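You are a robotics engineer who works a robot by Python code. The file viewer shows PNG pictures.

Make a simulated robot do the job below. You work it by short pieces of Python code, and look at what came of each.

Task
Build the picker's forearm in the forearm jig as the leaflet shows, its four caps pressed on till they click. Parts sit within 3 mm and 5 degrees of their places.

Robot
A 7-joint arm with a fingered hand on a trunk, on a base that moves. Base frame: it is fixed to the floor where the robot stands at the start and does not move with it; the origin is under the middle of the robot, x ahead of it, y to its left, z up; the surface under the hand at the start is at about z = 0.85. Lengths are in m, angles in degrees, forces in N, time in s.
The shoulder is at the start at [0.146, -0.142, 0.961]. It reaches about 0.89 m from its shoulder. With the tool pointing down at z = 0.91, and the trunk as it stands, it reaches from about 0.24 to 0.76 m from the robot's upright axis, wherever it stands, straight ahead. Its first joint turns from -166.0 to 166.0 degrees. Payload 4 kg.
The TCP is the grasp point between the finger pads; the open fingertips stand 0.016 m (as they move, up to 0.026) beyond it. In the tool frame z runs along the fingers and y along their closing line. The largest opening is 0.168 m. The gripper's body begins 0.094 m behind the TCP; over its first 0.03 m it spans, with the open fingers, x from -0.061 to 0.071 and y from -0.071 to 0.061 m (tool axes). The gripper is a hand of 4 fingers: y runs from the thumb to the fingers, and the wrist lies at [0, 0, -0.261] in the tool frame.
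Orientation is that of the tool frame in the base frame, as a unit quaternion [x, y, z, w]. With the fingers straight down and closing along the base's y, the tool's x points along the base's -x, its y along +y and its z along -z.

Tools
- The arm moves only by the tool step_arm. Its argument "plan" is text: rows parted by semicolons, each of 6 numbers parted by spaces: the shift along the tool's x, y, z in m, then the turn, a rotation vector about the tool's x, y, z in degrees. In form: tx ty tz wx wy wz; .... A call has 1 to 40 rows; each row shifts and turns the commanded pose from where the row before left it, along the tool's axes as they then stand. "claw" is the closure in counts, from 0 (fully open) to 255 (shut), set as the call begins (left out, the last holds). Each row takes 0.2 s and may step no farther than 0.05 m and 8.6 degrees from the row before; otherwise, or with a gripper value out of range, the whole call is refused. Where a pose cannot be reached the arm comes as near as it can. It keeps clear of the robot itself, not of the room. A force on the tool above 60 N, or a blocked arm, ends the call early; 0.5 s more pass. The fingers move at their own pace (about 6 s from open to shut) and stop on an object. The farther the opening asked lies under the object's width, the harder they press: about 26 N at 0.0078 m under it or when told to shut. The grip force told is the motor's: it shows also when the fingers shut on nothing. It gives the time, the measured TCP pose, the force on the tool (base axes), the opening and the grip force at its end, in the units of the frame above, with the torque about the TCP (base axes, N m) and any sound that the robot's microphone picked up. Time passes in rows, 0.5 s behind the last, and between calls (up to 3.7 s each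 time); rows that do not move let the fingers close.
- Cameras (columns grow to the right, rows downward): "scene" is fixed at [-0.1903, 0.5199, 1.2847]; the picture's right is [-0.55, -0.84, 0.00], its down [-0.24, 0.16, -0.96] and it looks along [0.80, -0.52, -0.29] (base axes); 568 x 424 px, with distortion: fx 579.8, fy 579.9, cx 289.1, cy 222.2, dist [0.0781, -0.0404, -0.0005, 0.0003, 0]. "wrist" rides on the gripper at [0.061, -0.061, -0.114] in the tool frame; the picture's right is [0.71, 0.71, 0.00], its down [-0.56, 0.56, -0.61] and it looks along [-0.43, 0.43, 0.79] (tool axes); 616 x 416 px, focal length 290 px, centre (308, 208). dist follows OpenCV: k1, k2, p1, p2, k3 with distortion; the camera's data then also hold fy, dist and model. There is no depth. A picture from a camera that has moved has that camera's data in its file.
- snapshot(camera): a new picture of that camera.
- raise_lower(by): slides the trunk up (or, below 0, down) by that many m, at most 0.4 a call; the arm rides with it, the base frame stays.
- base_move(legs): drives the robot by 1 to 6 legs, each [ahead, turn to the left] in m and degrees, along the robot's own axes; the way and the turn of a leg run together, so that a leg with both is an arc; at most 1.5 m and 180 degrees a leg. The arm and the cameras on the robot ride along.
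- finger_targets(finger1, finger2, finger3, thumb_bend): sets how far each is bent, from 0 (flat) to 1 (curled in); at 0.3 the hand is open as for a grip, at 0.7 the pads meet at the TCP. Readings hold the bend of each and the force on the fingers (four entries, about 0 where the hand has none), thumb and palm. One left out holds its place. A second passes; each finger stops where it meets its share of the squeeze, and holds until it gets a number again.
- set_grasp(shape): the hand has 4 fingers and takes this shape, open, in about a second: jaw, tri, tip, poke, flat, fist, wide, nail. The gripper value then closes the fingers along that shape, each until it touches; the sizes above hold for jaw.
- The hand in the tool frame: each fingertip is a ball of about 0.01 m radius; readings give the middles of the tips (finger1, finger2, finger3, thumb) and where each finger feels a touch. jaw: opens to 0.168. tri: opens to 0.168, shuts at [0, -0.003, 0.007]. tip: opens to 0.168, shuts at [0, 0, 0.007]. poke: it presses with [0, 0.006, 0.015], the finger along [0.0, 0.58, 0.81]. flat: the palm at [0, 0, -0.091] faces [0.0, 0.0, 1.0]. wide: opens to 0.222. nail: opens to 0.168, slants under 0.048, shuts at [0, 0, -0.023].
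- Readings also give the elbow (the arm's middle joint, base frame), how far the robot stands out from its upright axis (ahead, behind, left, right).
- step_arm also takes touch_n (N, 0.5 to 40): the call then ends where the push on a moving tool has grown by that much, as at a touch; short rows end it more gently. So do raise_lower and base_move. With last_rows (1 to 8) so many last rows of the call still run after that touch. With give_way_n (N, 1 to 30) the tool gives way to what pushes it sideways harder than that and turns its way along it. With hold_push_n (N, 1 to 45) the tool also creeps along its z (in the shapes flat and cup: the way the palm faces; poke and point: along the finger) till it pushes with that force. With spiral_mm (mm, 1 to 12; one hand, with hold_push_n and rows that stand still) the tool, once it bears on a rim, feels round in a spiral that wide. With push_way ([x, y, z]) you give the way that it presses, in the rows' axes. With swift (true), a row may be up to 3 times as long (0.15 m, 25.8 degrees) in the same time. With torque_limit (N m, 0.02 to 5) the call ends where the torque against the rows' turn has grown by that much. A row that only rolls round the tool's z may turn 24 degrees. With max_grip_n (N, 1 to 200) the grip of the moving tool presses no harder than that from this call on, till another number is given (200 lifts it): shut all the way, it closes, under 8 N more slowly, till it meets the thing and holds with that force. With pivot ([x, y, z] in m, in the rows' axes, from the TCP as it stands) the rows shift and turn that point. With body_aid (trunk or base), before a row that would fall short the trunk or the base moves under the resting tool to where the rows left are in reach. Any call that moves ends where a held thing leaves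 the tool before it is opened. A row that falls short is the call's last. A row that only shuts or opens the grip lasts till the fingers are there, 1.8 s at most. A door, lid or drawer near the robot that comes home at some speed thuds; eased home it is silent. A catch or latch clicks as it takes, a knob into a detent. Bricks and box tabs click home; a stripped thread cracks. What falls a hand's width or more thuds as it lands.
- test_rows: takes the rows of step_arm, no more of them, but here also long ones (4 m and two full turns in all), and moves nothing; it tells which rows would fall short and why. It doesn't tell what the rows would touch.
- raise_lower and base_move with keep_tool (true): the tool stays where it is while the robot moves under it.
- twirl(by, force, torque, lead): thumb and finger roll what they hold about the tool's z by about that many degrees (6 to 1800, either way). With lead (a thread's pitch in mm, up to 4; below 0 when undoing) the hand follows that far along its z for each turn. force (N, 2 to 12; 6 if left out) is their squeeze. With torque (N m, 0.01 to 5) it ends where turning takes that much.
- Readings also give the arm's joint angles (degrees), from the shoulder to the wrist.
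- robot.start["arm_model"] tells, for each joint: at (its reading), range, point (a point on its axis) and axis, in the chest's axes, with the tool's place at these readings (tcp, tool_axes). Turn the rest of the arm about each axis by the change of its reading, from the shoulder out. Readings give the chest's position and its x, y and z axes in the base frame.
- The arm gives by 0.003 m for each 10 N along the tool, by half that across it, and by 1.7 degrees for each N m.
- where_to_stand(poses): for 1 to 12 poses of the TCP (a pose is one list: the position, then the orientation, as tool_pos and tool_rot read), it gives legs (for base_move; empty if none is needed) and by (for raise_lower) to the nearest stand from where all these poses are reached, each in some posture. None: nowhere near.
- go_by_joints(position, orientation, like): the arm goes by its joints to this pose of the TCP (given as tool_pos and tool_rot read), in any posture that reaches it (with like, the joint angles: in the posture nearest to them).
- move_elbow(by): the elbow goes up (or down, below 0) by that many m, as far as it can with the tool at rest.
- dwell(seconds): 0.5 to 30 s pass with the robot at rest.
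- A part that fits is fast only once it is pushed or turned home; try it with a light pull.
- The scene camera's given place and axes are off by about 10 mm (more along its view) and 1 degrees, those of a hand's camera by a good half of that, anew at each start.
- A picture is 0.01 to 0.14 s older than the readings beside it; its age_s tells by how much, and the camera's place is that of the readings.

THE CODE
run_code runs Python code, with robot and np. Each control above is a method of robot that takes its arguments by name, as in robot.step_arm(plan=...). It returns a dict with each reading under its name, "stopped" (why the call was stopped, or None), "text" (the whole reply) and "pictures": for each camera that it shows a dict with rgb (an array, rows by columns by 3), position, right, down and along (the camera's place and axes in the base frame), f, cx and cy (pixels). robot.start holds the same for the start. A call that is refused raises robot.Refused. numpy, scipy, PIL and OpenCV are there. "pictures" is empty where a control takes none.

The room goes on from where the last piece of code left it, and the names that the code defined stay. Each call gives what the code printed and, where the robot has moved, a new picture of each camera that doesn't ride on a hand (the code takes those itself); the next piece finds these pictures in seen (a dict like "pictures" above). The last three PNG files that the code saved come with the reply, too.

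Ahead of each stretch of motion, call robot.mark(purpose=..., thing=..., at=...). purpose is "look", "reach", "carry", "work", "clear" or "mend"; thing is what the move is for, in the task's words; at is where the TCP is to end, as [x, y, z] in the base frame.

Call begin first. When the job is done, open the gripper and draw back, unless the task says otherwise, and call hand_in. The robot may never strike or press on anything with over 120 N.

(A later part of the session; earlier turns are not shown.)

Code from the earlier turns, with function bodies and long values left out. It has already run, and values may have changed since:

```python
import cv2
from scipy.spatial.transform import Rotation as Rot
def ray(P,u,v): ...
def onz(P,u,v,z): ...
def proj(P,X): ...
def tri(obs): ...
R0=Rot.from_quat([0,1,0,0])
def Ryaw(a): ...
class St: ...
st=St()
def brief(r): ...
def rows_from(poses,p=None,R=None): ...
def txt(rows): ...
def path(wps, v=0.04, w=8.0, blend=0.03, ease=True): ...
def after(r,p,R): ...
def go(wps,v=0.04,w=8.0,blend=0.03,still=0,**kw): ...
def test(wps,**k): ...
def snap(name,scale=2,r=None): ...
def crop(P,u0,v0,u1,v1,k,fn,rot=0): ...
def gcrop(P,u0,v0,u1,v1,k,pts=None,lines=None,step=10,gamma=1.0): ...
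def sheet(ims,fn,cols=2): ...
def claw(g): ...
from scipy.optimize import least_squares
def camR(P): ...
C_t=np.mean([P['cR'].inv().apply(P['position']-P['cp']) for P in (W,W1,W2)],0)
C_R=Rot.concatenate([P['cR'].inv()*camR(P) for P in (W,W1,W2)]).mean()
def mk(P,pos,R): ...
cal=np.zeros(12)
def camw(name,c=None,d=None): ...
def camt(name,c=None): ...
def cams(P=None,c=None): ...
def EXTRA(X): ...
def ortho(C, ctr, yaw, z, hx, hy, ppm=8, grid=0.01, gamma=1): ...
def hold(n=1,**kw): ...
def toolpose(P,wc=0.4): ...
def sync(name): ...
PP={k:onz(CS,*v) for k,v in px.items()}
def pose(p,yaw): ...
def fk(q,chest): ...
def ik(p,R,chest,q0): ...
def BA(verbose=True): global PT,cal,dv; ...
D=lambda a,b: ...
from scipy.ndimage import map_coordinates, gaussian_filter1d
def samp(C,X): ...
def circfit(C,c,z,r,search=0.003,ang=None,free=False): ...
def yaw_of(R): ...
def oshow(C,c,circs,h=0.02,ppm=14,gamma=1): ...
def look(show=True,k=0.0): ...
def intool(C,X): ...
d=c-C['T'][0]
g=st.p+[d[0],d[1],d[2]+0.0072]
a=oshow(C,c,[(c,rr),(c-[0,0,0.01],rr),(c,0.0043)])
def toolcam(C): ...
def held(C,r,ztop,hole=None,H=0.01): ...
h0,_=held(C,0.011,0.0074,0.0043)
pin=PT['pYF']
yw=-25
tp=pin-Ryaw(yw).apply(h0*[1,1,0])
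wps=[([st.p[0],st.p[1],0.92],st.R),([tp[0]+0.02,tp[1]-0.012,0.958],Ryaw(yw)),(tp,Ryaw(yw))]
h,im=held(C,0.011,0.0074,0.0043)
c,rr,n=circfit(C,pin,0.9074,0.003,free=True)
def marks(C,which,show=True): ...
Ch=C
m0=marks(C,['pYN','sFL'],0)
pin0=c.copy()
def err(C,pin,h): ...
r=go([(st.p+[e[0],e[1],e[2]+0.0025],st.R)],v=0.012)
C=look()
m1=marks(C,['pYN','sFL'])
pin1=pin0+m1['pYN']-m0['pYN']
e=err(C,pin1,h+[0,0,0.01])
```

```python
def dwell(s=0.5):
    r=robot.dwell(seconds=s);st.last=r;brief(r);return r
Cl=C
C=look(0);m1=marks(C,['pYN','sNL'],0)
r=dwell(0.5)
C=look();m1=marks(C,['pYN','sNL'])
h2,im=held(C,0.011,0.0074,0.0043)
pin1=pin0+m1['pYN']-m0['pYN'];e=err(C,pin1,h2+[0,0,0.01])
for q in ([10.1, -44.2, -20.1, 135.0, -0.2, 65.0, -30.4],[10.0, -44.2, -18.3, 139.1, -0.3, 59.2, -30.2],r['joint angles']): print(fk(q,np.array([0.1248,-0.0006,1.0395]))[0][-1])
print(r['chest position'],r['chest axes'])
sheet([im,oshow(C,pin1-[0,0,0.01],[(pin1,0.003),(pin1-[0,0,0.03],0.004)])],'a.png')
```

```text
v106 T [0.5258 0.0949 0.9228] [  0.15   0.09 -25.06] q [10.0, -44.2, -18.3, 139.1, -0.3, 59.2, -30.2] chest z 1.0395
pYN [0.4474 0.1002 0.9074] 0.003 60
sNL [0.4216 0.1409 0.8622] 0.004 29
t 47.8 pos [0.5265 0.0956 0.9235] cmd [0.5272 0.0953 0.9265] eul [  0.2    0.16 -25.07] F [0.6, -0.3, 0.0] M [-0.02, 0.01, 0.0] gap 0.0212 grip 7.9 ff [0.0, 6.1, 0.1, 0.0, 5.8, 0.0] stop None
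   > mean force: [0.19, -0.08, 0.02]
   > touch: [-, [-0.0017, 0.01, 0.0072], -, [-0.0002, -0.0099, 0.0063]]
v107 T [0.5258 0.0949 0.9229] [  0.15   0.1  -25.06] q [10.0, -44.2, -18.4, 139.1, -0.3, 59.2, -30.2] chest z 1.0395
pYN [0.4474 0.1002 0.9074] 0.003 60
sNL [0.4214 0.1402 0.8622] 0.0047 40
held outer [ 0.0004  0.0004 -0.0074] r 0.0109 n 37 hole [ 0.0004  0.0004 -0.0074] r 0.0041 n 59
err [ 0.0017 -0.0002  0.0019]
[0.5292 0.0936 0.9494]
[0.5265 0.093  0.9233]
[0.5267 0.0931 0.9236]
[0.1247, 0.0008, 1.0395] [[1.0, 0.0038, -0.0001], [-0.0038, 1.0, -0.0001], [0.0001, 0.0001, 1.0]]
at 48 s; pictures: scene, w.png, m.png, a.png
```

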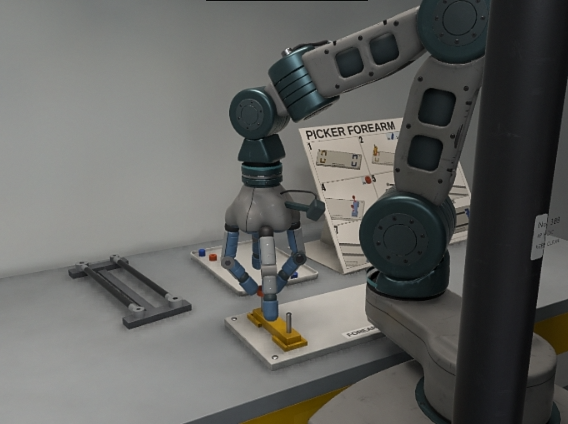

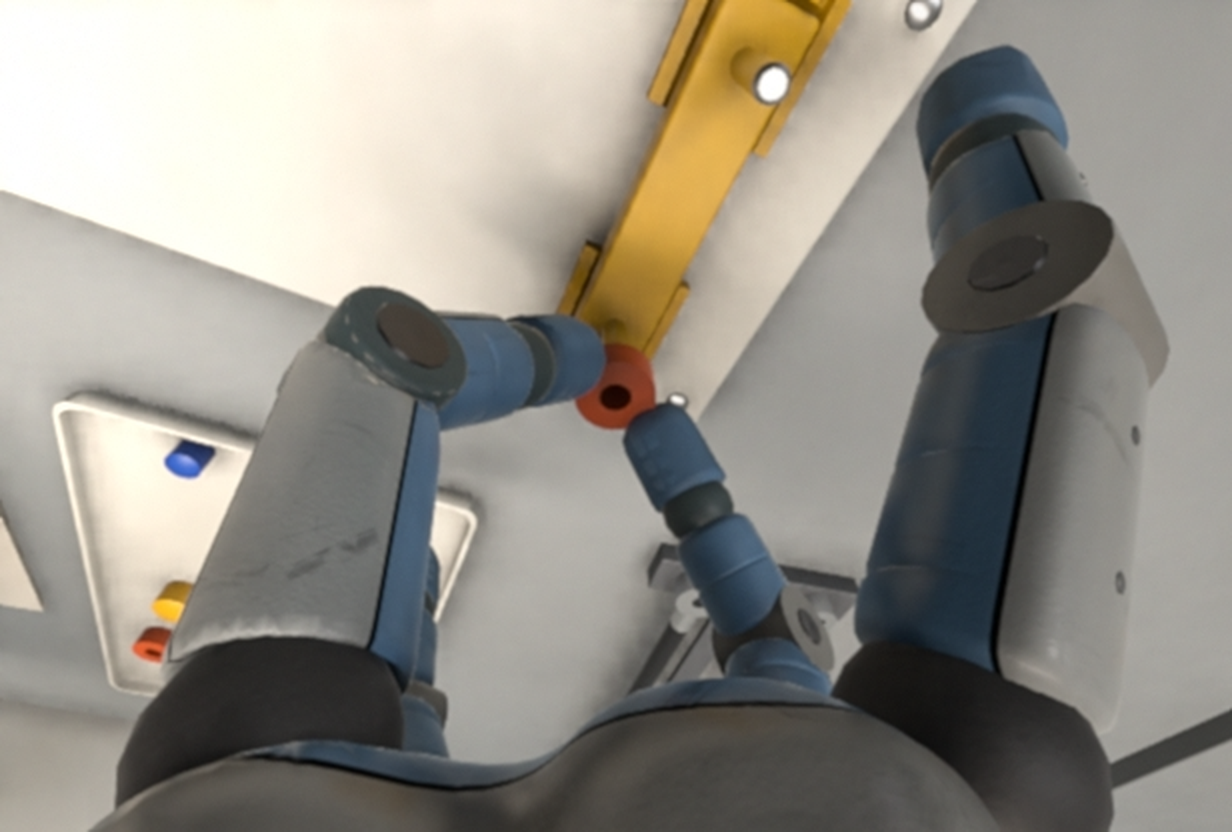

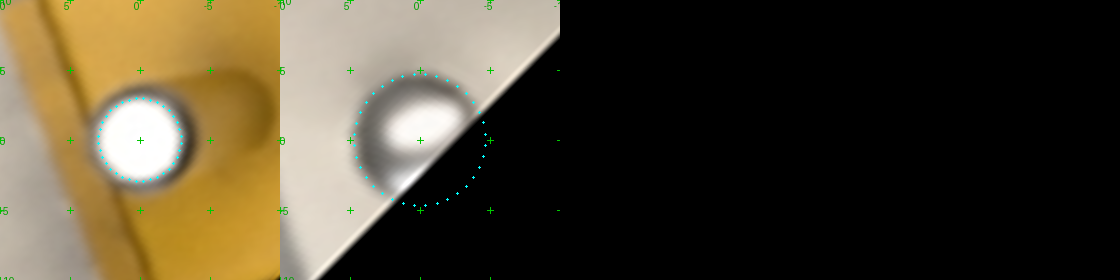

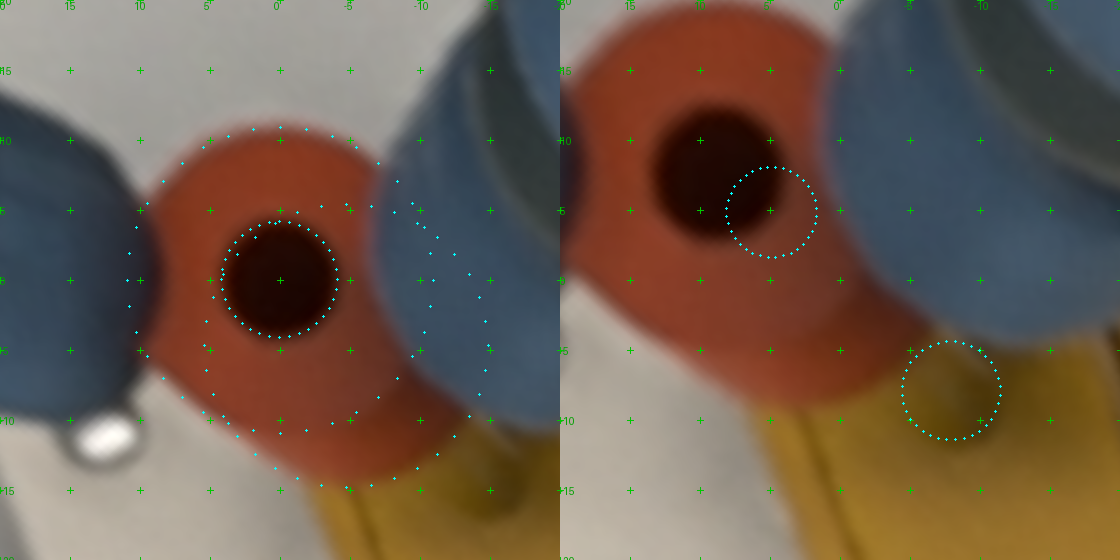

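```python
J=np.array([0.4788,-0.0316,0.0]);jy=-3.62;RJ=Rot.from_euler('z',jy,degrees=True)
def jw(x,y,z): return J+RJ.apply(np.stack(np.broadcast_arrays(x,y,z),-1).astype(float))
def ring(c,r,n=30):
    t=np.linspace(0,2*np.pi,n,endpoint=False);U=np.c_[np.cos(t),np.sin(t),0*t];return c+r*U,U
def jigmodel():
    M=[]
    for s in (1,-1):
        ys=np.arange(-0.175,0.176,0.005);M.append(('ex%d'%s,jw(s*0.0797,ys,0.8618),np.tile(RJ.apply([s,0,0]),(len(ys),1)),-1))
        xs=np.arange(-0.075,0.076,0.004);M.append(('ey%d'%s,jw(xs,s*0.1797,0.8618),np.tile(RJ.apply([0,s,0]),(len(xs),1)),-1))
        for t in (1,-1): M.append(('s%d%d'%(s,t),*ring(jw(s*0.068,t*0.168,0.8622),0.0047),1))
    return M
JM=jigmodel()
def shifted(C,d):
    p,R=C['T'];Q=Rot.from_rotvec(d[3:]);N=mk(C,p+d[:3]+Q.apply(C['position']-p),Q*camR(C));N['T']=(p+d[:3],Q*R);return N
def handmask(C):
    Q=camt(C['name']);m=np.zeros((416,616),np.uint8)
    for poly in ([(0,416),(60,380),(75,330),(105,165),(135,140),(175,122),(215,140),(232,180),(224,210),(224,416)],[(616,416),(590,330),(595,175),(616,100),(616,0),(500,0),(450,40),(450,160),(420,315),(420,416)],[(200,360),(280,360),(340,330),(430,315),(430,416),(200,416)]): cv2.fillPoly(m,[np.array(poly)],1)
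    a=proj(Q,C['tips'][3])[0];b=proj(Q,C['tips'][1])[0]
    cv2.line(m,(200,178),tuple(int(x) for x in a),1,62);cv2.line(m,(385,320),tuple(int(x) for x in b),1,44);cv2.circle(m,(378,300),42,1,-1)
    return m
def register(C,verbose=True,extra=()):
    d=np.zeros(6);m=handmask(C)
    for it,sr in enumerate((0.003,0.0014,0.001)):
        N=shifted(C,d);ob=[]
        for nm,X,U,sg in JM+list(extra):
            uv=proj(N,X);ok=(uv[:,0]>4)&(uv[:,0]<611)&(uv[:,1]>3)&(uv[:,1]<410)&((X-N['position'])@N['along']>0.03)
            ok[ok]=m[uv[ok,1].astype(int),uv[ok,0].astype(int)]==0
            if ok.sum()<4 or (nm[0]=='s' and ok.sum()<20): continue
            X,U=X[ok],U[ok];rs=np.arange(-sr,sr+1e-9,0.00005);pr=samp(N,X[:,None]+U[:,None]*rs[None,:,None]).mean(2)
            gm=sg*gaussian_filter1d(pr,6,axis=1,order=1,mode='nearest');k=gm.argmax(1);ok=(gm.max(1)>0.35)&(k>3)&(k<len(rs)-4)
            if ok.sum()<4: continue
            X,U=X[ok],U[ok];E=proj(N,X+U*rs[k[ok]][:,None]);T=proj(N,X+1e-4*np.cross([0,0,1],U))-proj(N,X);n=np.c_[T[:,1],-T[:,0]];n/=np.linalg.norm(n,axis=1)[:,None]
            n*=np.sign(((proj(N,X+1e-4*U)-proj(N,X))*n).sum(1))[:,None]
            ob.append((nm,X,E,n))
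        def res(x):
            N=shifted(C,x);return np.concatenate([((proj(N,X)-E)*n).sum(1)/0.5 for _,X,E,n in ob]+[x[:3]/0.0008*1.0,x[3:]/0.0015*1.5])
        s=least_squares(res,d,x_scale=1e-3,loss='soft_l1');d=s.x
    N=shifted(C,d)
    if verbose: print('reg',(d[:3]*1000).round(2),np.degrees(d[3:]).round(2),'T',N['T'][0],[(nm,len(X),round(float(np.median(((proj(N,X)-E)*n).sum(1))),2)) for nm,X,E,n in ob])
    return N
for CC in (Ch,C):
    N=register(CC);mm=marks(N,['pYN','pYF'],0)
for nme in ('w10','w16','w17'):
    CC=camw(nme);CC['name']=nme;N=register(CC);marks(N,{'w10':['pYN','pYF'],'w16':['pBN','pBF'],'w17':['pYF']}[nme],0)
N=register(C);err(N,PT['pYF'],h2+[0,0,0.01])
```

```text
reg [ 0.07 -0.77  0.7 ] [-0.05  0.01  0.04] T [0.5281 0.0949 0.9512] [('ex1', 23, 0.11), ('ey1', 36, 0.03), ('s11', 30, 0.0)]
pYN [0.4473 0.1003 0.9074] 0.003 60
pYF [0.5282 0.095  0.9074] 0.0029 39
reg [1.18 0.21 0.78] [-0.   -0.01  0.  ] T [0.527  0.0951 0.9237] [('ex1', 15, -0.0), ('ey1', 31, -0.0)]
pYN [0.4487 0.1007 0.9074] 0.003 60
pYF [0.5275 0.0939 0.9074] 0.0028 28
reg [-0.18 -0.12  0.88] [-0.03  0.02  0.01] T [0.4874 0.0979 0.8804] [('ex1', 16, 0.19), ('ey1', 24, 0.14), ('s11', 30, 0.12), ('ex-1', 10, 0.14)]
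pYN [0.4477 0.1012 0.9074] 0.0031 36
pYF [0.5276 0.095  0.9074] 0.0037 38
reg [-0.14 -0.42  1.29] [-0.03  0.01 -0.  ] T [ 0.4698 -0.1603  0.8804] [('ex1', 25, 0.0), ('ex-1', 20, 0.13), ('ey-1', 17, -0.23), ('s-1-1', 30, 0.73)]
pBN [ 0.4307 -0.1571  0.907 ] 0.002 43
pBF [ 0.5108 -0.1632  0.907 ] 0.0028 43
reg [ 0.61 -0.13  0.35] [-0.01 -0.    0.03] T [ 0.5298 -0.033   0.9696] [('ex1', 53, -0.0), ('ey1', 8, 0.17), ('s11', 28, -0.13)]
pYF [0.5283 0.094  0.9074] 0.0031 25
reg [1.18 0.21 0.78] [-0.   -0.01  0.  ] T [0.527  0.0951 0.9237] [('ex1', 15, -0.0), ('ey1', 31, -0.0)]
err [ 0.     -0.0001  0.0011]
at 48 s; pictures: none, as the robot has not moved
```

```python
def register(C,pins=(),verbose=True,extra=()):
    d=np.zeros(6);m=handmask(C);po=[]
    for n in pins:
        cc,rr,k=circfit(C,PT[n],PT[n][2],PR[n],free=True);po.append((n,PT[n],proj(C,cc)[0],k))
    for it,sr in enumerate((0.003,0.0014,0.001)):
        N=shifted(C,d);ob=[]
        for nm,X,U,sg in JM+list(extra):
            uv=proj(N,X);ok=(uv[:,0]>4)&(uv[:,0]<611)&(uv[:,1]>3)&(uv[:,1]<410)&((X-N['position'])@N['along']>0.03)
            ok[ok]=m[uv[ok,1].astype(int),uv[ok,0].astype(int)]==0
            if ok.sum()<4 or (nm[0]=='s' and ok.sum()<17): continue
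            X,U=X[ok],U[ok];rs=np.arange(-sr,sr+1e-9,0.00005);pr=samp(N,X[:,None]+U[:,None]*rs[None,:,None]).mean(2)
            gm=sg*gaussian_filter1d(pr,6,axis=1,order=1,mode='nearest');k=gm.argmax(1);ok=(gm.max(1)>0.35)&(k>3)&(k<len(rs)-4)
            if ok.sum()<4: continue
            X,U=X[ok],U[ok];E=proj(N,X+U*rs[k[ok]][:,None]);T=proj(N,X+1e-4*np.cross([0,0,1],U))-proj(N,X);n=np.c_[T[:,1],-T[:,0]];n/=np.linalg.norm(n,axis=1)[:,None]
            n*=np.sign(((proj(N,X+1e-4*U)-proj(N,X))*n).sum(1))[:,None]
            ob.append((nm,X,E,n))
        def res(x):
            N=shifted(C,x);return np.concatenate([((proj(N,X)-E)*n).sum(1)/(0.22*np.sqrt(len(X)/(2 if nm[0]=='s' else 1))) for nm,X,E,n in ob]+[(proj(N,X)[0]-uv)/0.35 for _,X,uv,_ in po]+[x[:3]/0.001,x[3:]/0.0012])
        s=least_squares(res,d,x_scale=1e-3,loss='soft_l1',f_scale=1.5);d=s.x
    N=shifted(C,d)
    if verbose: print('reg',(d[:3]*1000).round(2),np.degrees(d[3:]).round(2),'T',N['T'][0],'sd',(1000*np.sqrt(np.diag(np.linalg.inv(s.jac.T@s.jac)))[:3]).round(2),[(nm,len(X),round(float(np.median(((proj(N,X)-E)*n).sum(1))),2)) for nm,X,E,n in ob],[(n,k,(proj(N,X)[0]-uv).round(2).tolist()) for n,X,uv,k in po])
    return N
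PR={'pYN':.003,'pYF':.003,'pBN':.002,'pBF':.002}
register(Ch,['pYN','pYF']);N=register(C,['pYN']);e=err(N,PT['pYF'],h2+[0,0,0.01])
def rel(steps,**kw):
    poses=[];p=st.p.copy()
    for s in steps: p=p+np.array(s,float);poses.append((p,st.R))
    p0=st.p.copy();R=st.R;r=robot.step_arm(plan=txt(rows_from(poses)),**kw);return after(r,p,R)
robot.mark(purpose='carry',thing='wide red spacer',at=[0.5275,0.095,0.8945])
r=rel([[e[0],e[1],0],[0,0,-0.001],[0,0,-0.0015],[0,0,-0.002],[0,0,-0.002]],touch_n=4)
C=look();N=register(C,['pYN']);h2,im=held(C,0.011,0.0074,0.0043);e=err(N,PT['pYF'],h2+[0,0,0.01]);im.save('a.png')
```

```text
reg [ 0.53 -0.31 -0.42] [-0.07 -0.01  0.02] T [0.5285 0.0953 0.9501] sd [0.15 0.17 0.34] [('ex1', 23, 0.24), ('ey1', 36, 0.06), ('s11', 30, -0.1)] [('pYN', 60, [0.15, 0.15]), ('pYF', 38, [0.21, -0.85])]
reg [ 0.32 -0.08  1.71] [-0.03 -0.01  0.02] T [0.5261 0.0948 0.9247] sd [0.13 0.24 0.41] [('ex1', 15, 0.08), ('ey1', 31, -0.06)] [('pYN', 60, [0.12, -0.03])]
err [0.0009 0.0002 0.0001]
t 49.1 pos [0.5269 0.0972 0.9188] cmd [0.5281 0.0955 0.92  ] eul [  0.2    0.16 -25.07] F [0.5, 0.5, -0.2] M [0.01, 0.0, -0.02] gap 0.0212 grip 8.2 ff [0.0, 5.9, 0.0, 0.0, 5.8, 0.0] stop None
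   > touch: [-, [-0.0007, 0.0096, 0.0063], -, [-0.0003, -0.0098, 0.0071]]
   > joints allow a turn about the tool's z of: [230.0, -150.0]
v108 T [0.5259 0.0965 0.9188] [  0.17   0.08 -25.08] q [9.8, -44.1, -17.5, 139.6, -0.2, 57.8, -30.2] chest z 1.0395
reg [ 1.07 -0.76  0.36] [-0.02 -0.01  0.01] T [0.527  0.0957 0.9191] sd [0.12 0.23 0.37] [('ex1', 14, -0.01), ('ey1', 31, -0.01)] [('pYN', 60, [0.02, 0.0])]
held outer [ 0.0003  0.0002 -0.0074] r 0.0109 n 41 hole [ 0.0003  0.0002 -0.0074] r 0.0042 n 52
err [ 0.0002 -0.0007  0.0057]
at 49 s; pictures: scene, w.png, a.png
```

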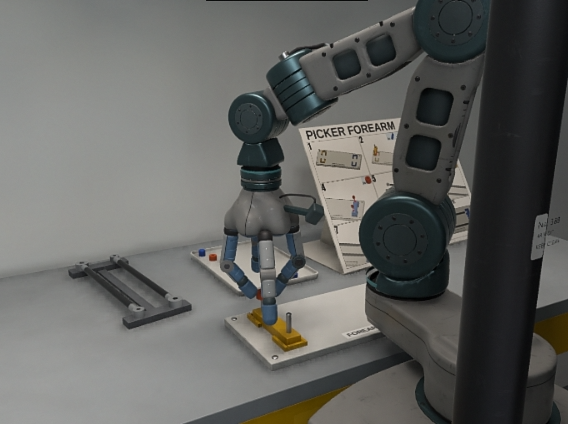

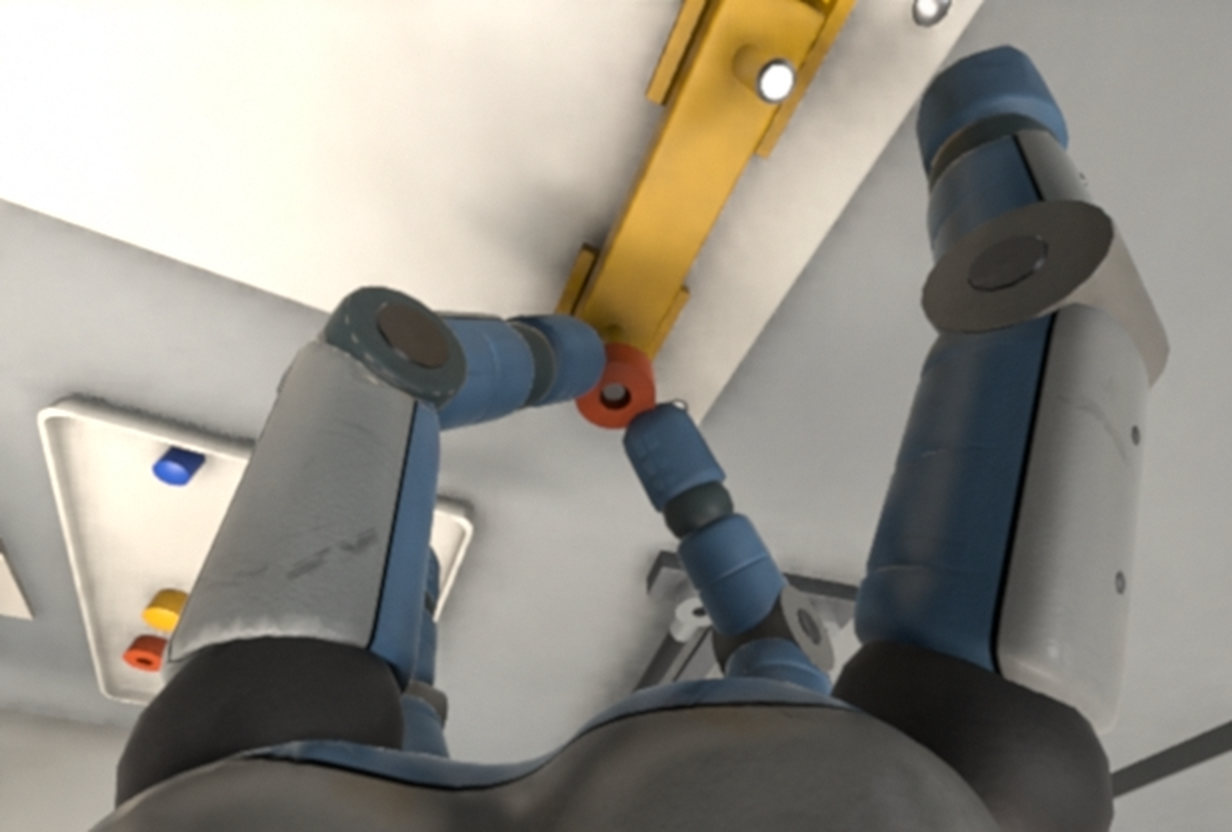

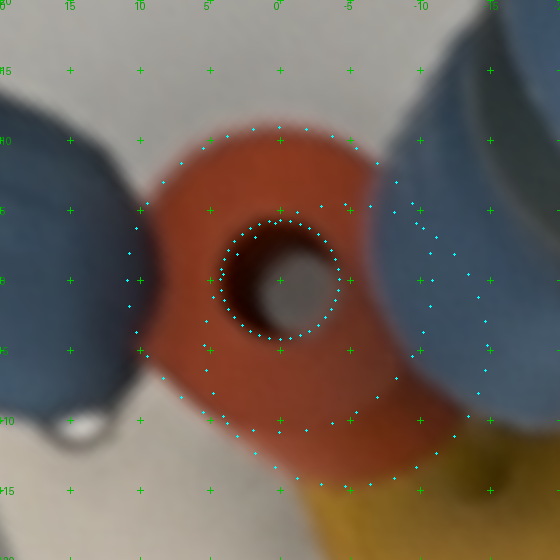

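```python
st.p=np.array([0.527,0.0957,0.9187])
r=go([(st.p+[0.0001,-0.0004,-0.0238],st.R)],v=0.006,touch_n=5)
C=look(0);N=register(C,['pYN','pYF']);a=gcrop(C,270,140,350,230,6)
if C['T'][0][2]<0.8975:
    robot.mark(purpose='clear',thing='wide red spacer',at=[0.527,0.095,0.95])
    r=hold(1,claw=claw(0.032))
C=look();N=register(C,['pYN','pYF'])
sheet([a,gcrop(C,270,140,350,230,6)],'a.png')
Nh=register(Ch,['pYN','pYF'],0)
ortho(Nh,[0.765,-0.02],jy,0.863,0.15,0.12,4,0.02).save('b.png')
print(tri([(Nh,172/2-.25,608/2-.25),(cams(),262,246.5)]),onz(cams(),262,246.5,0.863))
```

```text
t 50.6 pos [0.5271 0.0953 0.8928] cmd [0.5271 0.0953 0.8949] eul [  0.11   0.02 -25.07] F [0.2, 0.9, 2.7] M [0.02, 0.01, 0.0] gap 0.0216 grip 8.0 ff [0.1, 7.3, 0.0, 0.0, 6.6, 0.0] stop None
   > touch: [-, [0.0005, 0.0101, 0.0057], -, [0.0013, -0.0105, 0.0062]]
   > joints allow a turn about the tool's z of: [210.0, -150.0]
v109 T [0.5273 0.0953 0.8932] [  0.13   0.03 -25.03] q [14.8, -51.4, -11.9, 140.4, -0.1, 51.5, -28.0] chest z 1.0397
reg [ 0.22 -0.34  1.  ] [-0.01 -0.01  0.01] T [0.5275 0.0949 0.8942] sd [0.1  0.16 0.27] [('ex1', 11, 0.15), ('ey1', 24, 0.08)] [('pYN', 60, [0.11, 0.07]), ('pYF', 43, [-0.34, -1.25])]
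t 51.9 pos [0.5253 0.0961 0.8918] cmd [0.5271 0.0953 0.8949] eul [  0.2    0.16 -25.07] F [0.0, -0.9, 0.1] M [0.02, 0.0, -0.01] gap 0.0316 grip 0.0 ff [0.1, 0.1, 0.0, 0.1, 0.1, 0.0] stop None
   > mean force: [-0.02, 0.0, 1.25]
   > joints allow a turn about the tool's z of: [210.0, -150.0]
v110 T [0.5264 0.0948 0.8919] [  0.16   0.08 -25.04] q [14.8, -51.3, -11.8, 140.5, -0.2, 51.3, -28.0] chest z 1.0396
reg [ 1.05 -0.2   1.77] [ 0.02  0.02 -0.04] T [0.5275 0.0946 0.8936] sd [0.1  0.16 0.24] [('ex1', 14, -0.07), ('ey1', 22, 0.0)] [('pYN', 60, [0.15, 0.07]), ('pYF', 43, [-0.4, 0.09])]
(array([ 0.8309, -0.0839,  0.8579]), [array([0.1181, 0.7973]), array([0.3164, 0.3257])]) [ 0.8207 -0.0771  0.863 ]
at 52 s; pictures: scene, w.png, a.png, b.png
```

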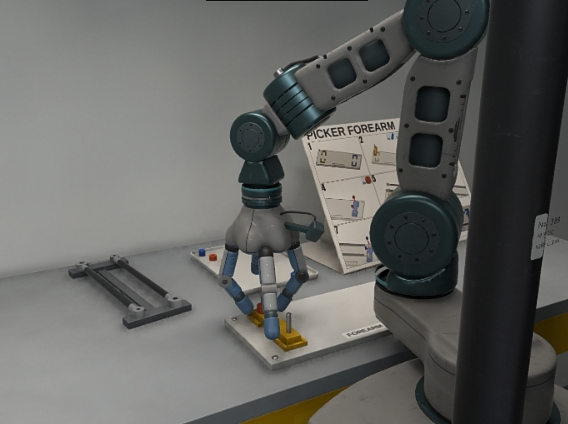

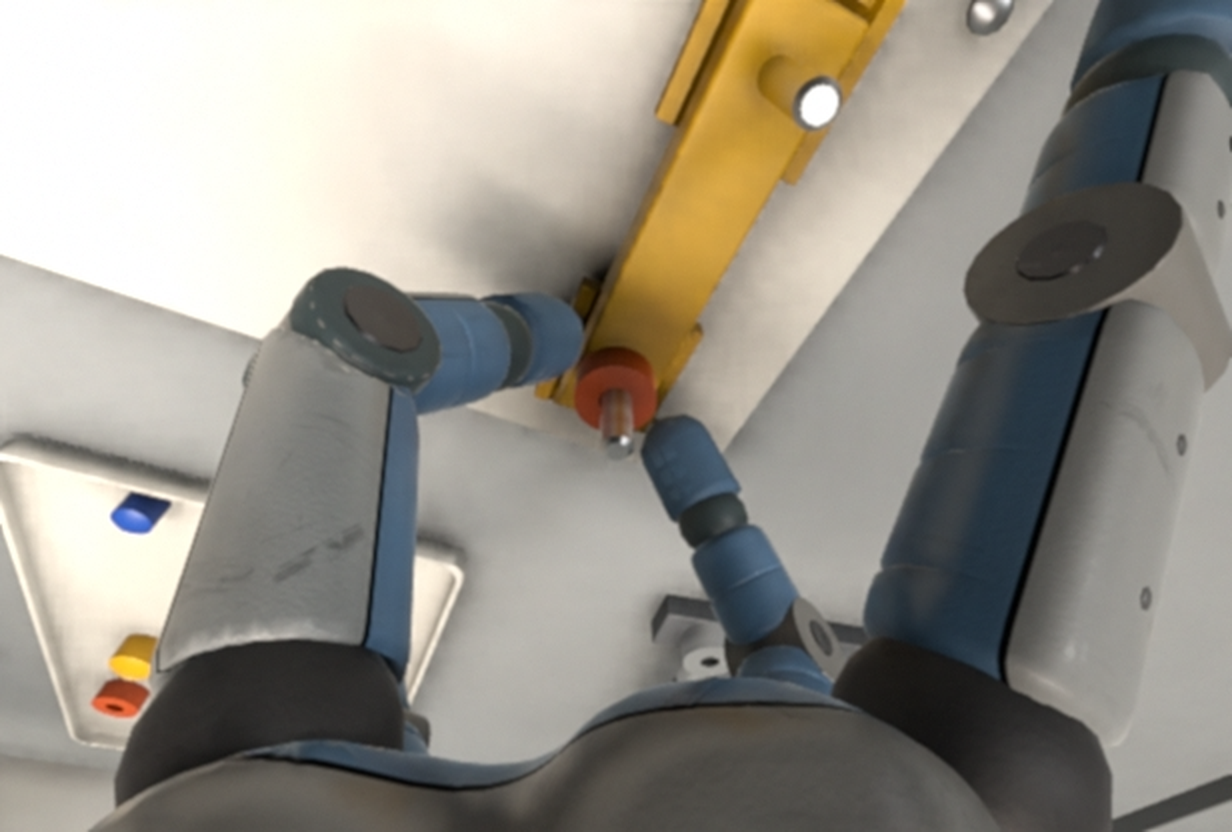

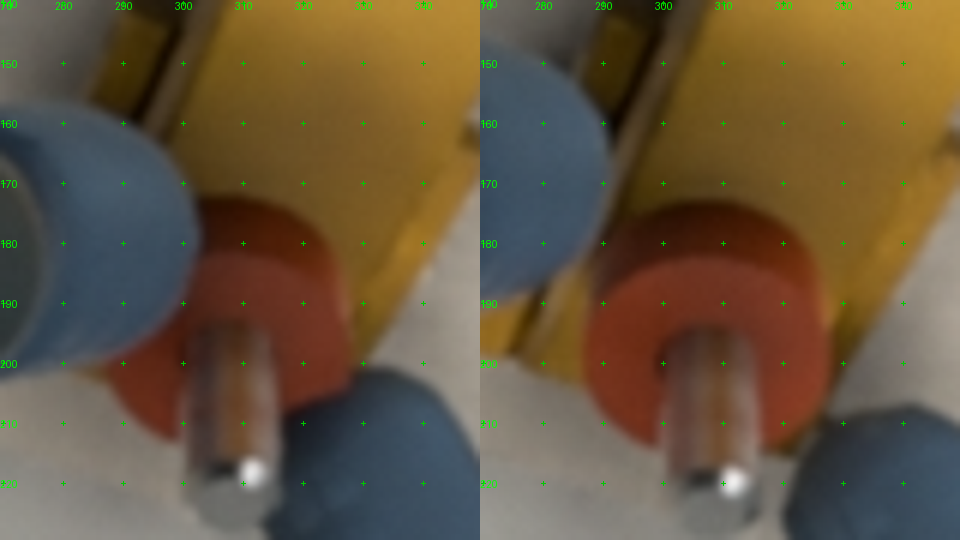

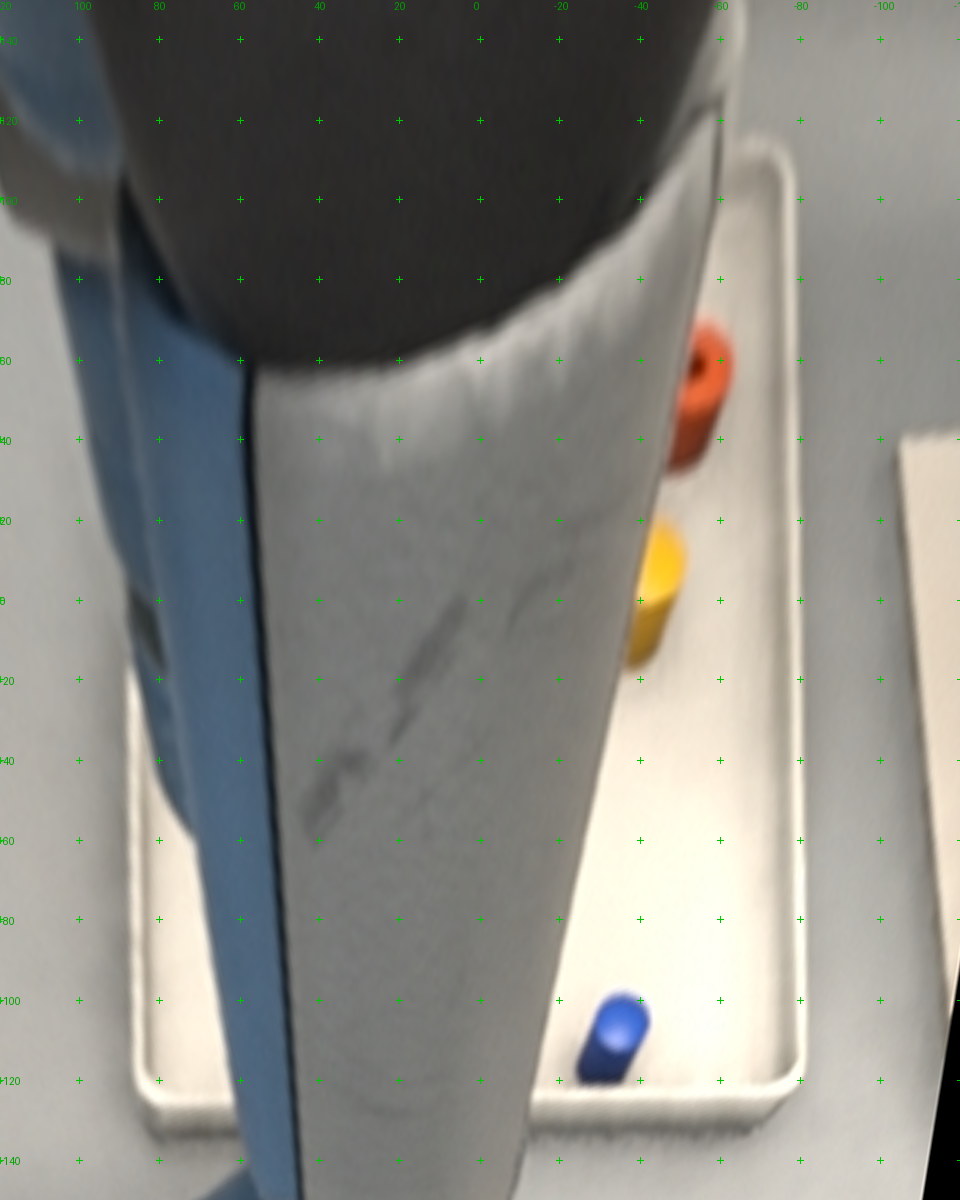

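```python
print('support',onz(cams(),321,240.5,0.853))
st.p=N['T'][0].copy()
L2=np.array([0.820,-0.077,0.863]);yw=-64
wps=[([st.p[0],st.p[1],0.955],st.R),([0.80,0.0,0.935],Ryaw(yw)),([L2[0],L2[1],0.915],Ryaw(yw)),([L2[0],L2[1],0.890],Ryaw(yw))]
test(wps)
robot.mark(purpose='reach',thing='wide red spacer',at=[L2[0],L2[1],0.89])
r=go(wps,v=0.03,claw=claw(0.030),still=1)
C=look(k=0.5);c,rr,n=circfit(C,L2,0.863,0.011,search=0.005,free=True);print(c,rr,n,intool(C,c))
oshow(C,c,[(c,rr),(c-[0,0,0.01],rr),(c,0.0043)],h=0.05,ppm=8).save('a.png')
```

```text
support [ 0.8052 -0.2218  0.853 ]
12 every row is in reach
fingertips at the last pose, as now bent (base frame): [[0.766, 0.033, 0.9], [0.842, -0.065, 0.884], [0.872, -0.184, 0.9], [0.797, -0.087, 0.885]]
t 55.5 pos [ 0.818  -0.0781  0.8901] cmd [ 0.82  -0.077  0.89 ] eul [ -0.23  -0.28 -64.27] F [-1.1, 0.0, -0.7] M [0.01, -0.01, 0.01] gap 0.0317 grip 0.1 ff [0.0, 0.0, 0.0, 0.0, 0.1, 0.0] stop None
   > joints allow a turn about the tool's z of: [210.0, -150.0]
v111 T [ 0.8184 -0.0782  0.8907] [ -0.12  -0.31 -64.24] q [17.8, -14.5, 40.0, 70.3, 0.9, 69.7, -29.7] chest z 1.0396
[ 0.8173 -0.0753  0.863 ] 0.010994612849782988 50 [0.0033 0.0004 0.0277]
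at 55 s; pictures: scene, w.png, a.png
```

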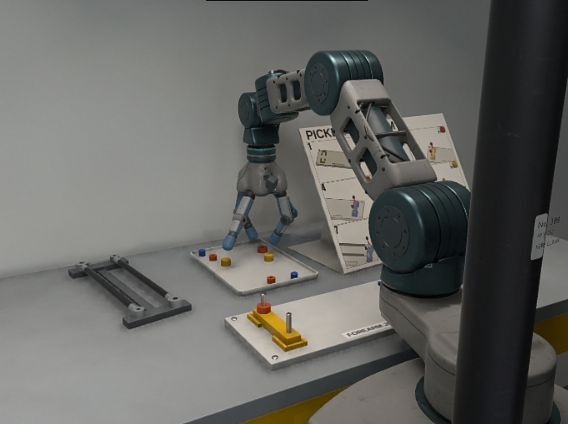

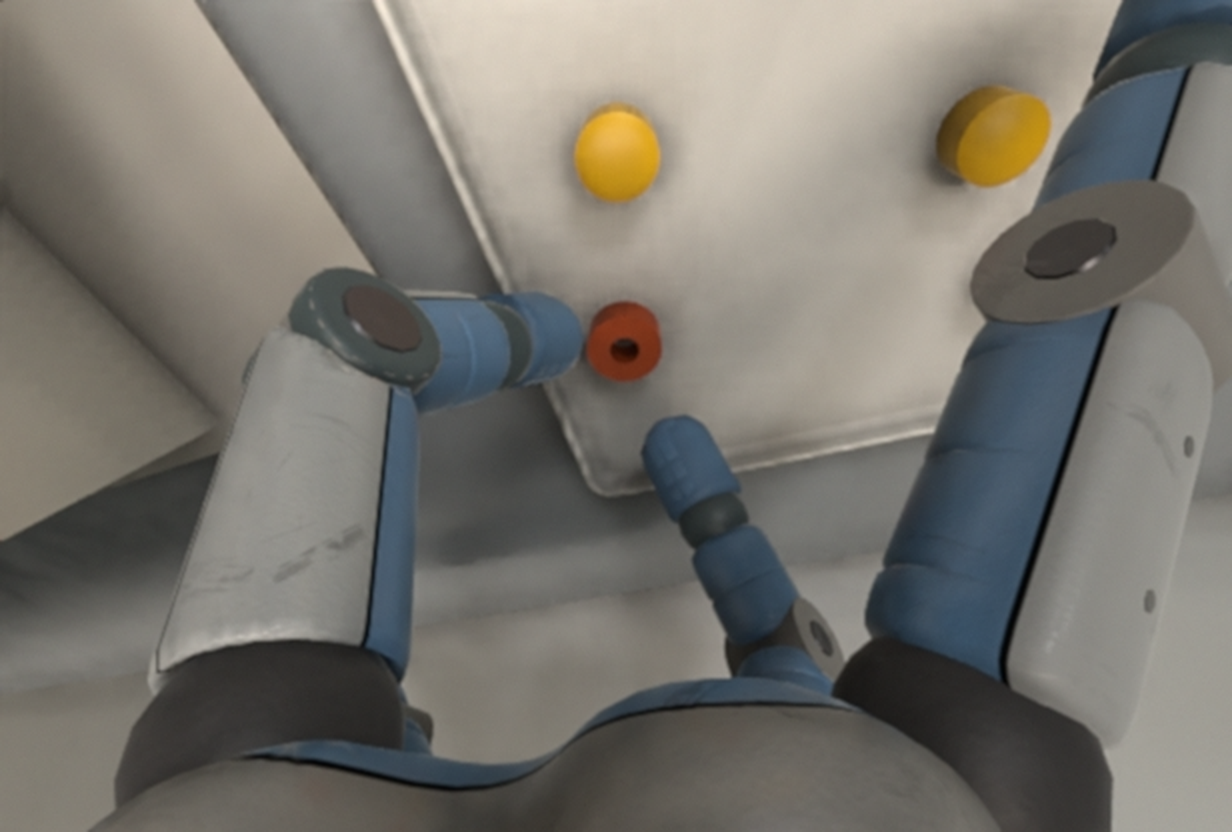

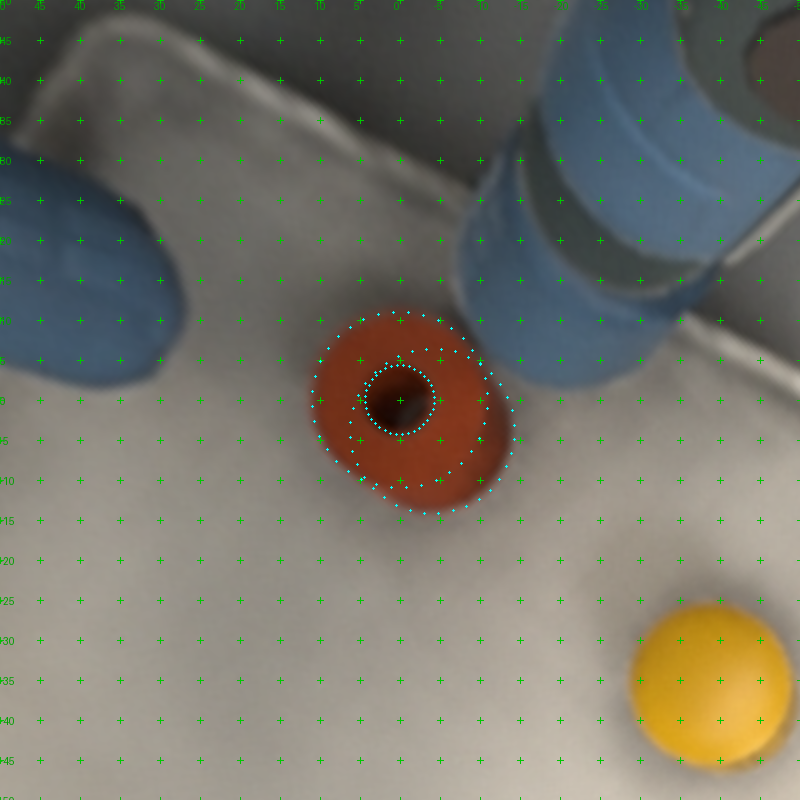

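```python
PT['YC1']=circfit(C,PP['YC1'],0.865,0.01,search=0.005,free=True)[0];print(PT['YC1'],circfit(C,PT['YC2'],0.865,0.01,search=0.005,free=True))
def pick(C,c,r0,H,thing,grip=8,R=None):
    d=c-C['T'][0];g=st.p+[d[0],d[1],d[2]+0.0174-H]
    robot.mark(purpose='reach',thing=thing,at=g.tolist())
    R=st.R if R is None else R
    r=go([(g+[0,0,0.009],R),(g,R)],v=0.007,blend=0.004,touch_n=3)
    C=look(0);c,rr,n=circfit(C,c,c[2],r0,free=True);t=intool(C,c);print(c,rr,n,t)
    a=oshow(C,c,[(c,rr),(c-[0,0,H],rr)]);ok=abs(t[0])<0.0014 and abs(t[1])<0.002 and abs(C['T'][0][2]-0.8705)<0.0022
    if ok: r=hold(1,claw=claw(max(2*r0-0.008,0)),max_grip_n=grip);print(r['fingertips'])
    C=look();h,im=held(C,r0,0.0174-H,H=H);sheet([a,im],'a.png');return ok,C,c,h
ok,C,c,h0=pick(C,c,0.011,0.01,'wide red spacer',R=Ryaw(-64.1))
pin=PT['pYN'];tp=pin-Ryaw(-60).apply(h0*[1,1,0]);tp[2]=0.932
wps=[([st.p[0],st.p[1],0.91],st.R),([0.795,0.0,0.935],st.R),([tp[0]+0.06,tp[1]-0.01,0.955],Ryaw(-60)),([tp[0],tp[1],0.95],Ryaw(-60)),(tp,Ryaw(-60))]
test(wps+[(tp-[0,0,0.04],Ryaw(-60))])
```

```text
[ 0.7664 -0.0599  0.865 ] (array([0.7919, 0.0251, 0.865 ]), np.float64(0.009884278270468113), 55)
t 56.8 pos [ 0.8182 -0.0718  0.8711] cmd [ 0.8181 -0.0747  0.8701] eul [ -0.23  -0.28 -64.17] F [0.7, -1.0, 1.8] M [0.04, -0.02, -0.03] gap 0.0323 grip 0.1 ff [0.0, 1.9, 0.1, 0.0, 0.1, 0.0] stop None
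   > touch: [-, [0.0027, 0.0265, 0.0169], -, -]
   > joints allow a turn about the tool's z of: [210.0, -150.0]
v112 T [ 0.8178 -0.072   0.8713] [ -0.08  -0.34 -64.18] q [17.8, -15.1, 41.0, 72.8, 0.8, 66.1, -29.0] chest z 1.0397
[ 0.818  -0.0742  0.863 ] 0.011048992267905133 51 [-0.002  -0.0008  0.0083]
v113 T [ 0.8178 -0.072   0.8713] [ -0.08  -0.34 -64.18] q [17.8, -15.1, 41.0, 72.8, 0.8, 66.1, -29.0] chest z 1.0397
held outer [ 0.0015 -0.0012 -0.0074] r 0.0110 n 52
14 every row is in reach
fingertips at the last pose, as now bent (base frame): [[0.386, 0.21, 0.905], [0.47, 0.116, 0.887], [0.51, -0.004, 0.906], [0.426, 0.091, 0.887]]
at 57 s; pictures: scene, w.png, a.png
```

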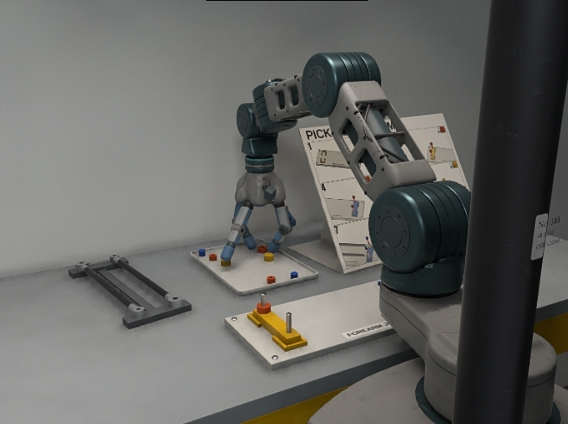

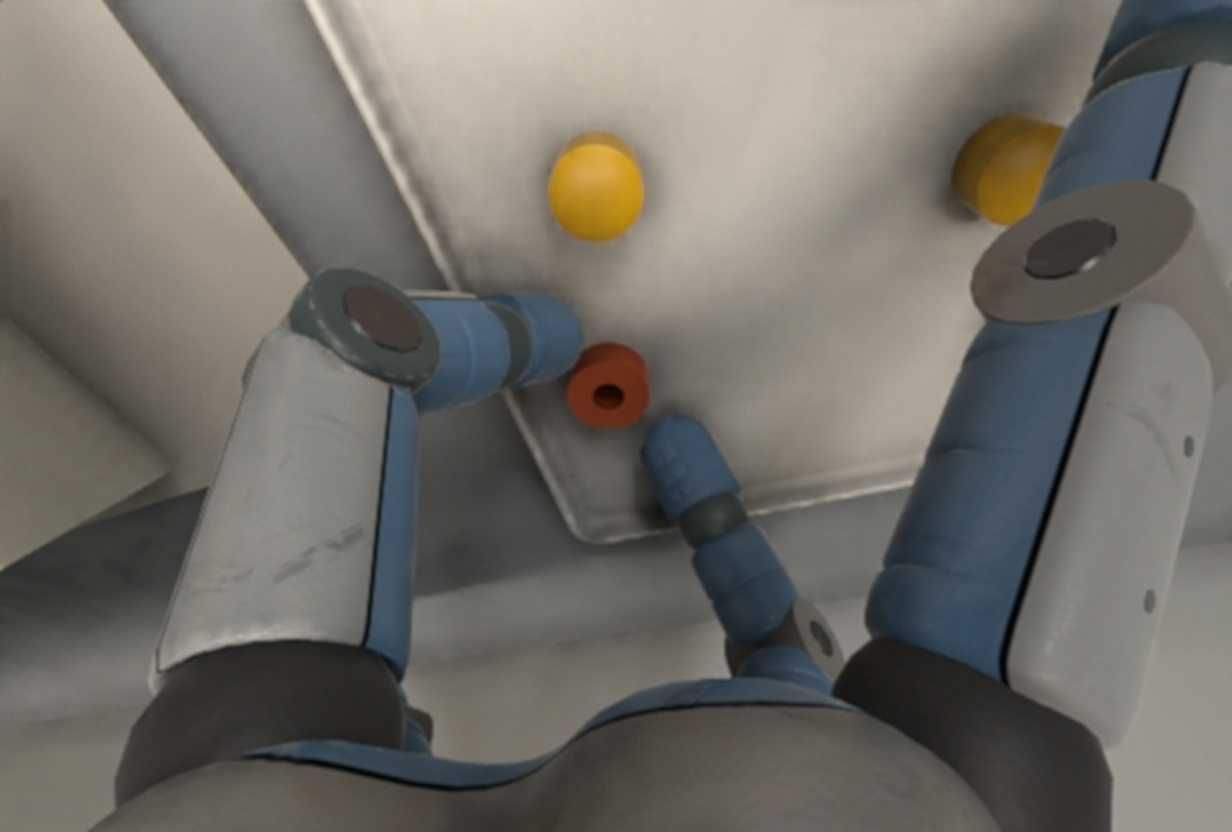

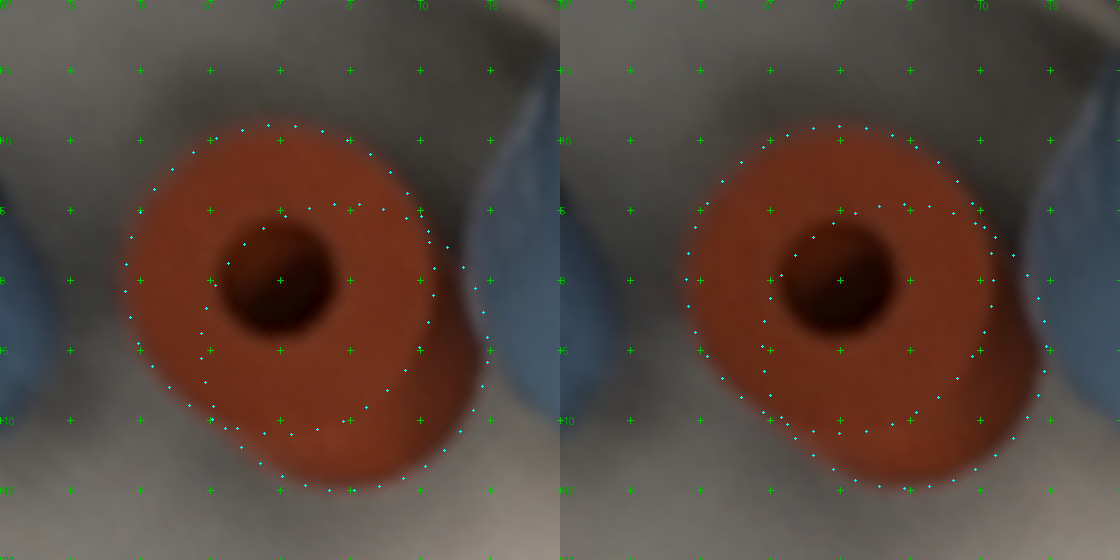

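```python
dd=st.R.apply([-0.0009,-0.0006,-0.0002])
r=rel([dd,[0,0,0],[0,0,0],[0,0,0]],claw=claw(0.014),max_grip_n=8);print(r['fingertips'])
C=look();h0,im=held(C,0.011,0.0074,0.0043);im.save('a.png')
```

```text
t 58.1 pos [ 0.8192 -0.0746  0.8724] cmd [ 0.818  -0.0757  0.8703] eul [ -0.23  -0.28 -64.17] F [-0.4, 0.6, 0.1] M [-0.02, 0.03, 0.0] gap 0.022 grip 8.3 ff [0.0, 5.8, 0.0, 0.0, 5.7, 0.0] stop None
   > mean force: [0.06, 0.06, 0.46]
   > touch: [-, [0.0006, 0.0094, 0.0073], -, [-0.0006, -0.0114, 0.0075]]
   > joints allow a turn about the tool's z of: [210.0, -150.0]
[[0.1174, -0.0001, -0.0059], [0.0002, 0.0174, 0.0049], [-0.1174, 0.0005, -0.0071], [-0.0002, -0.0179, 0.0055]]
v114 T [ 0.818  -0.0742  0.8717] [ -0.2   -0.28 -64.17] q [17.8, -15.0, 41.2, 72.5, 0.8, 66.3, -29.2] chest z 1.0396
held outer [ 0.0007  0.0002 -0.0074] r 0.0110 n 37 hole [ 0.0007  0.0003 -0.0074] r 0.0042 n 60
at 58 s; pictures: scene, w.png, a.png
```

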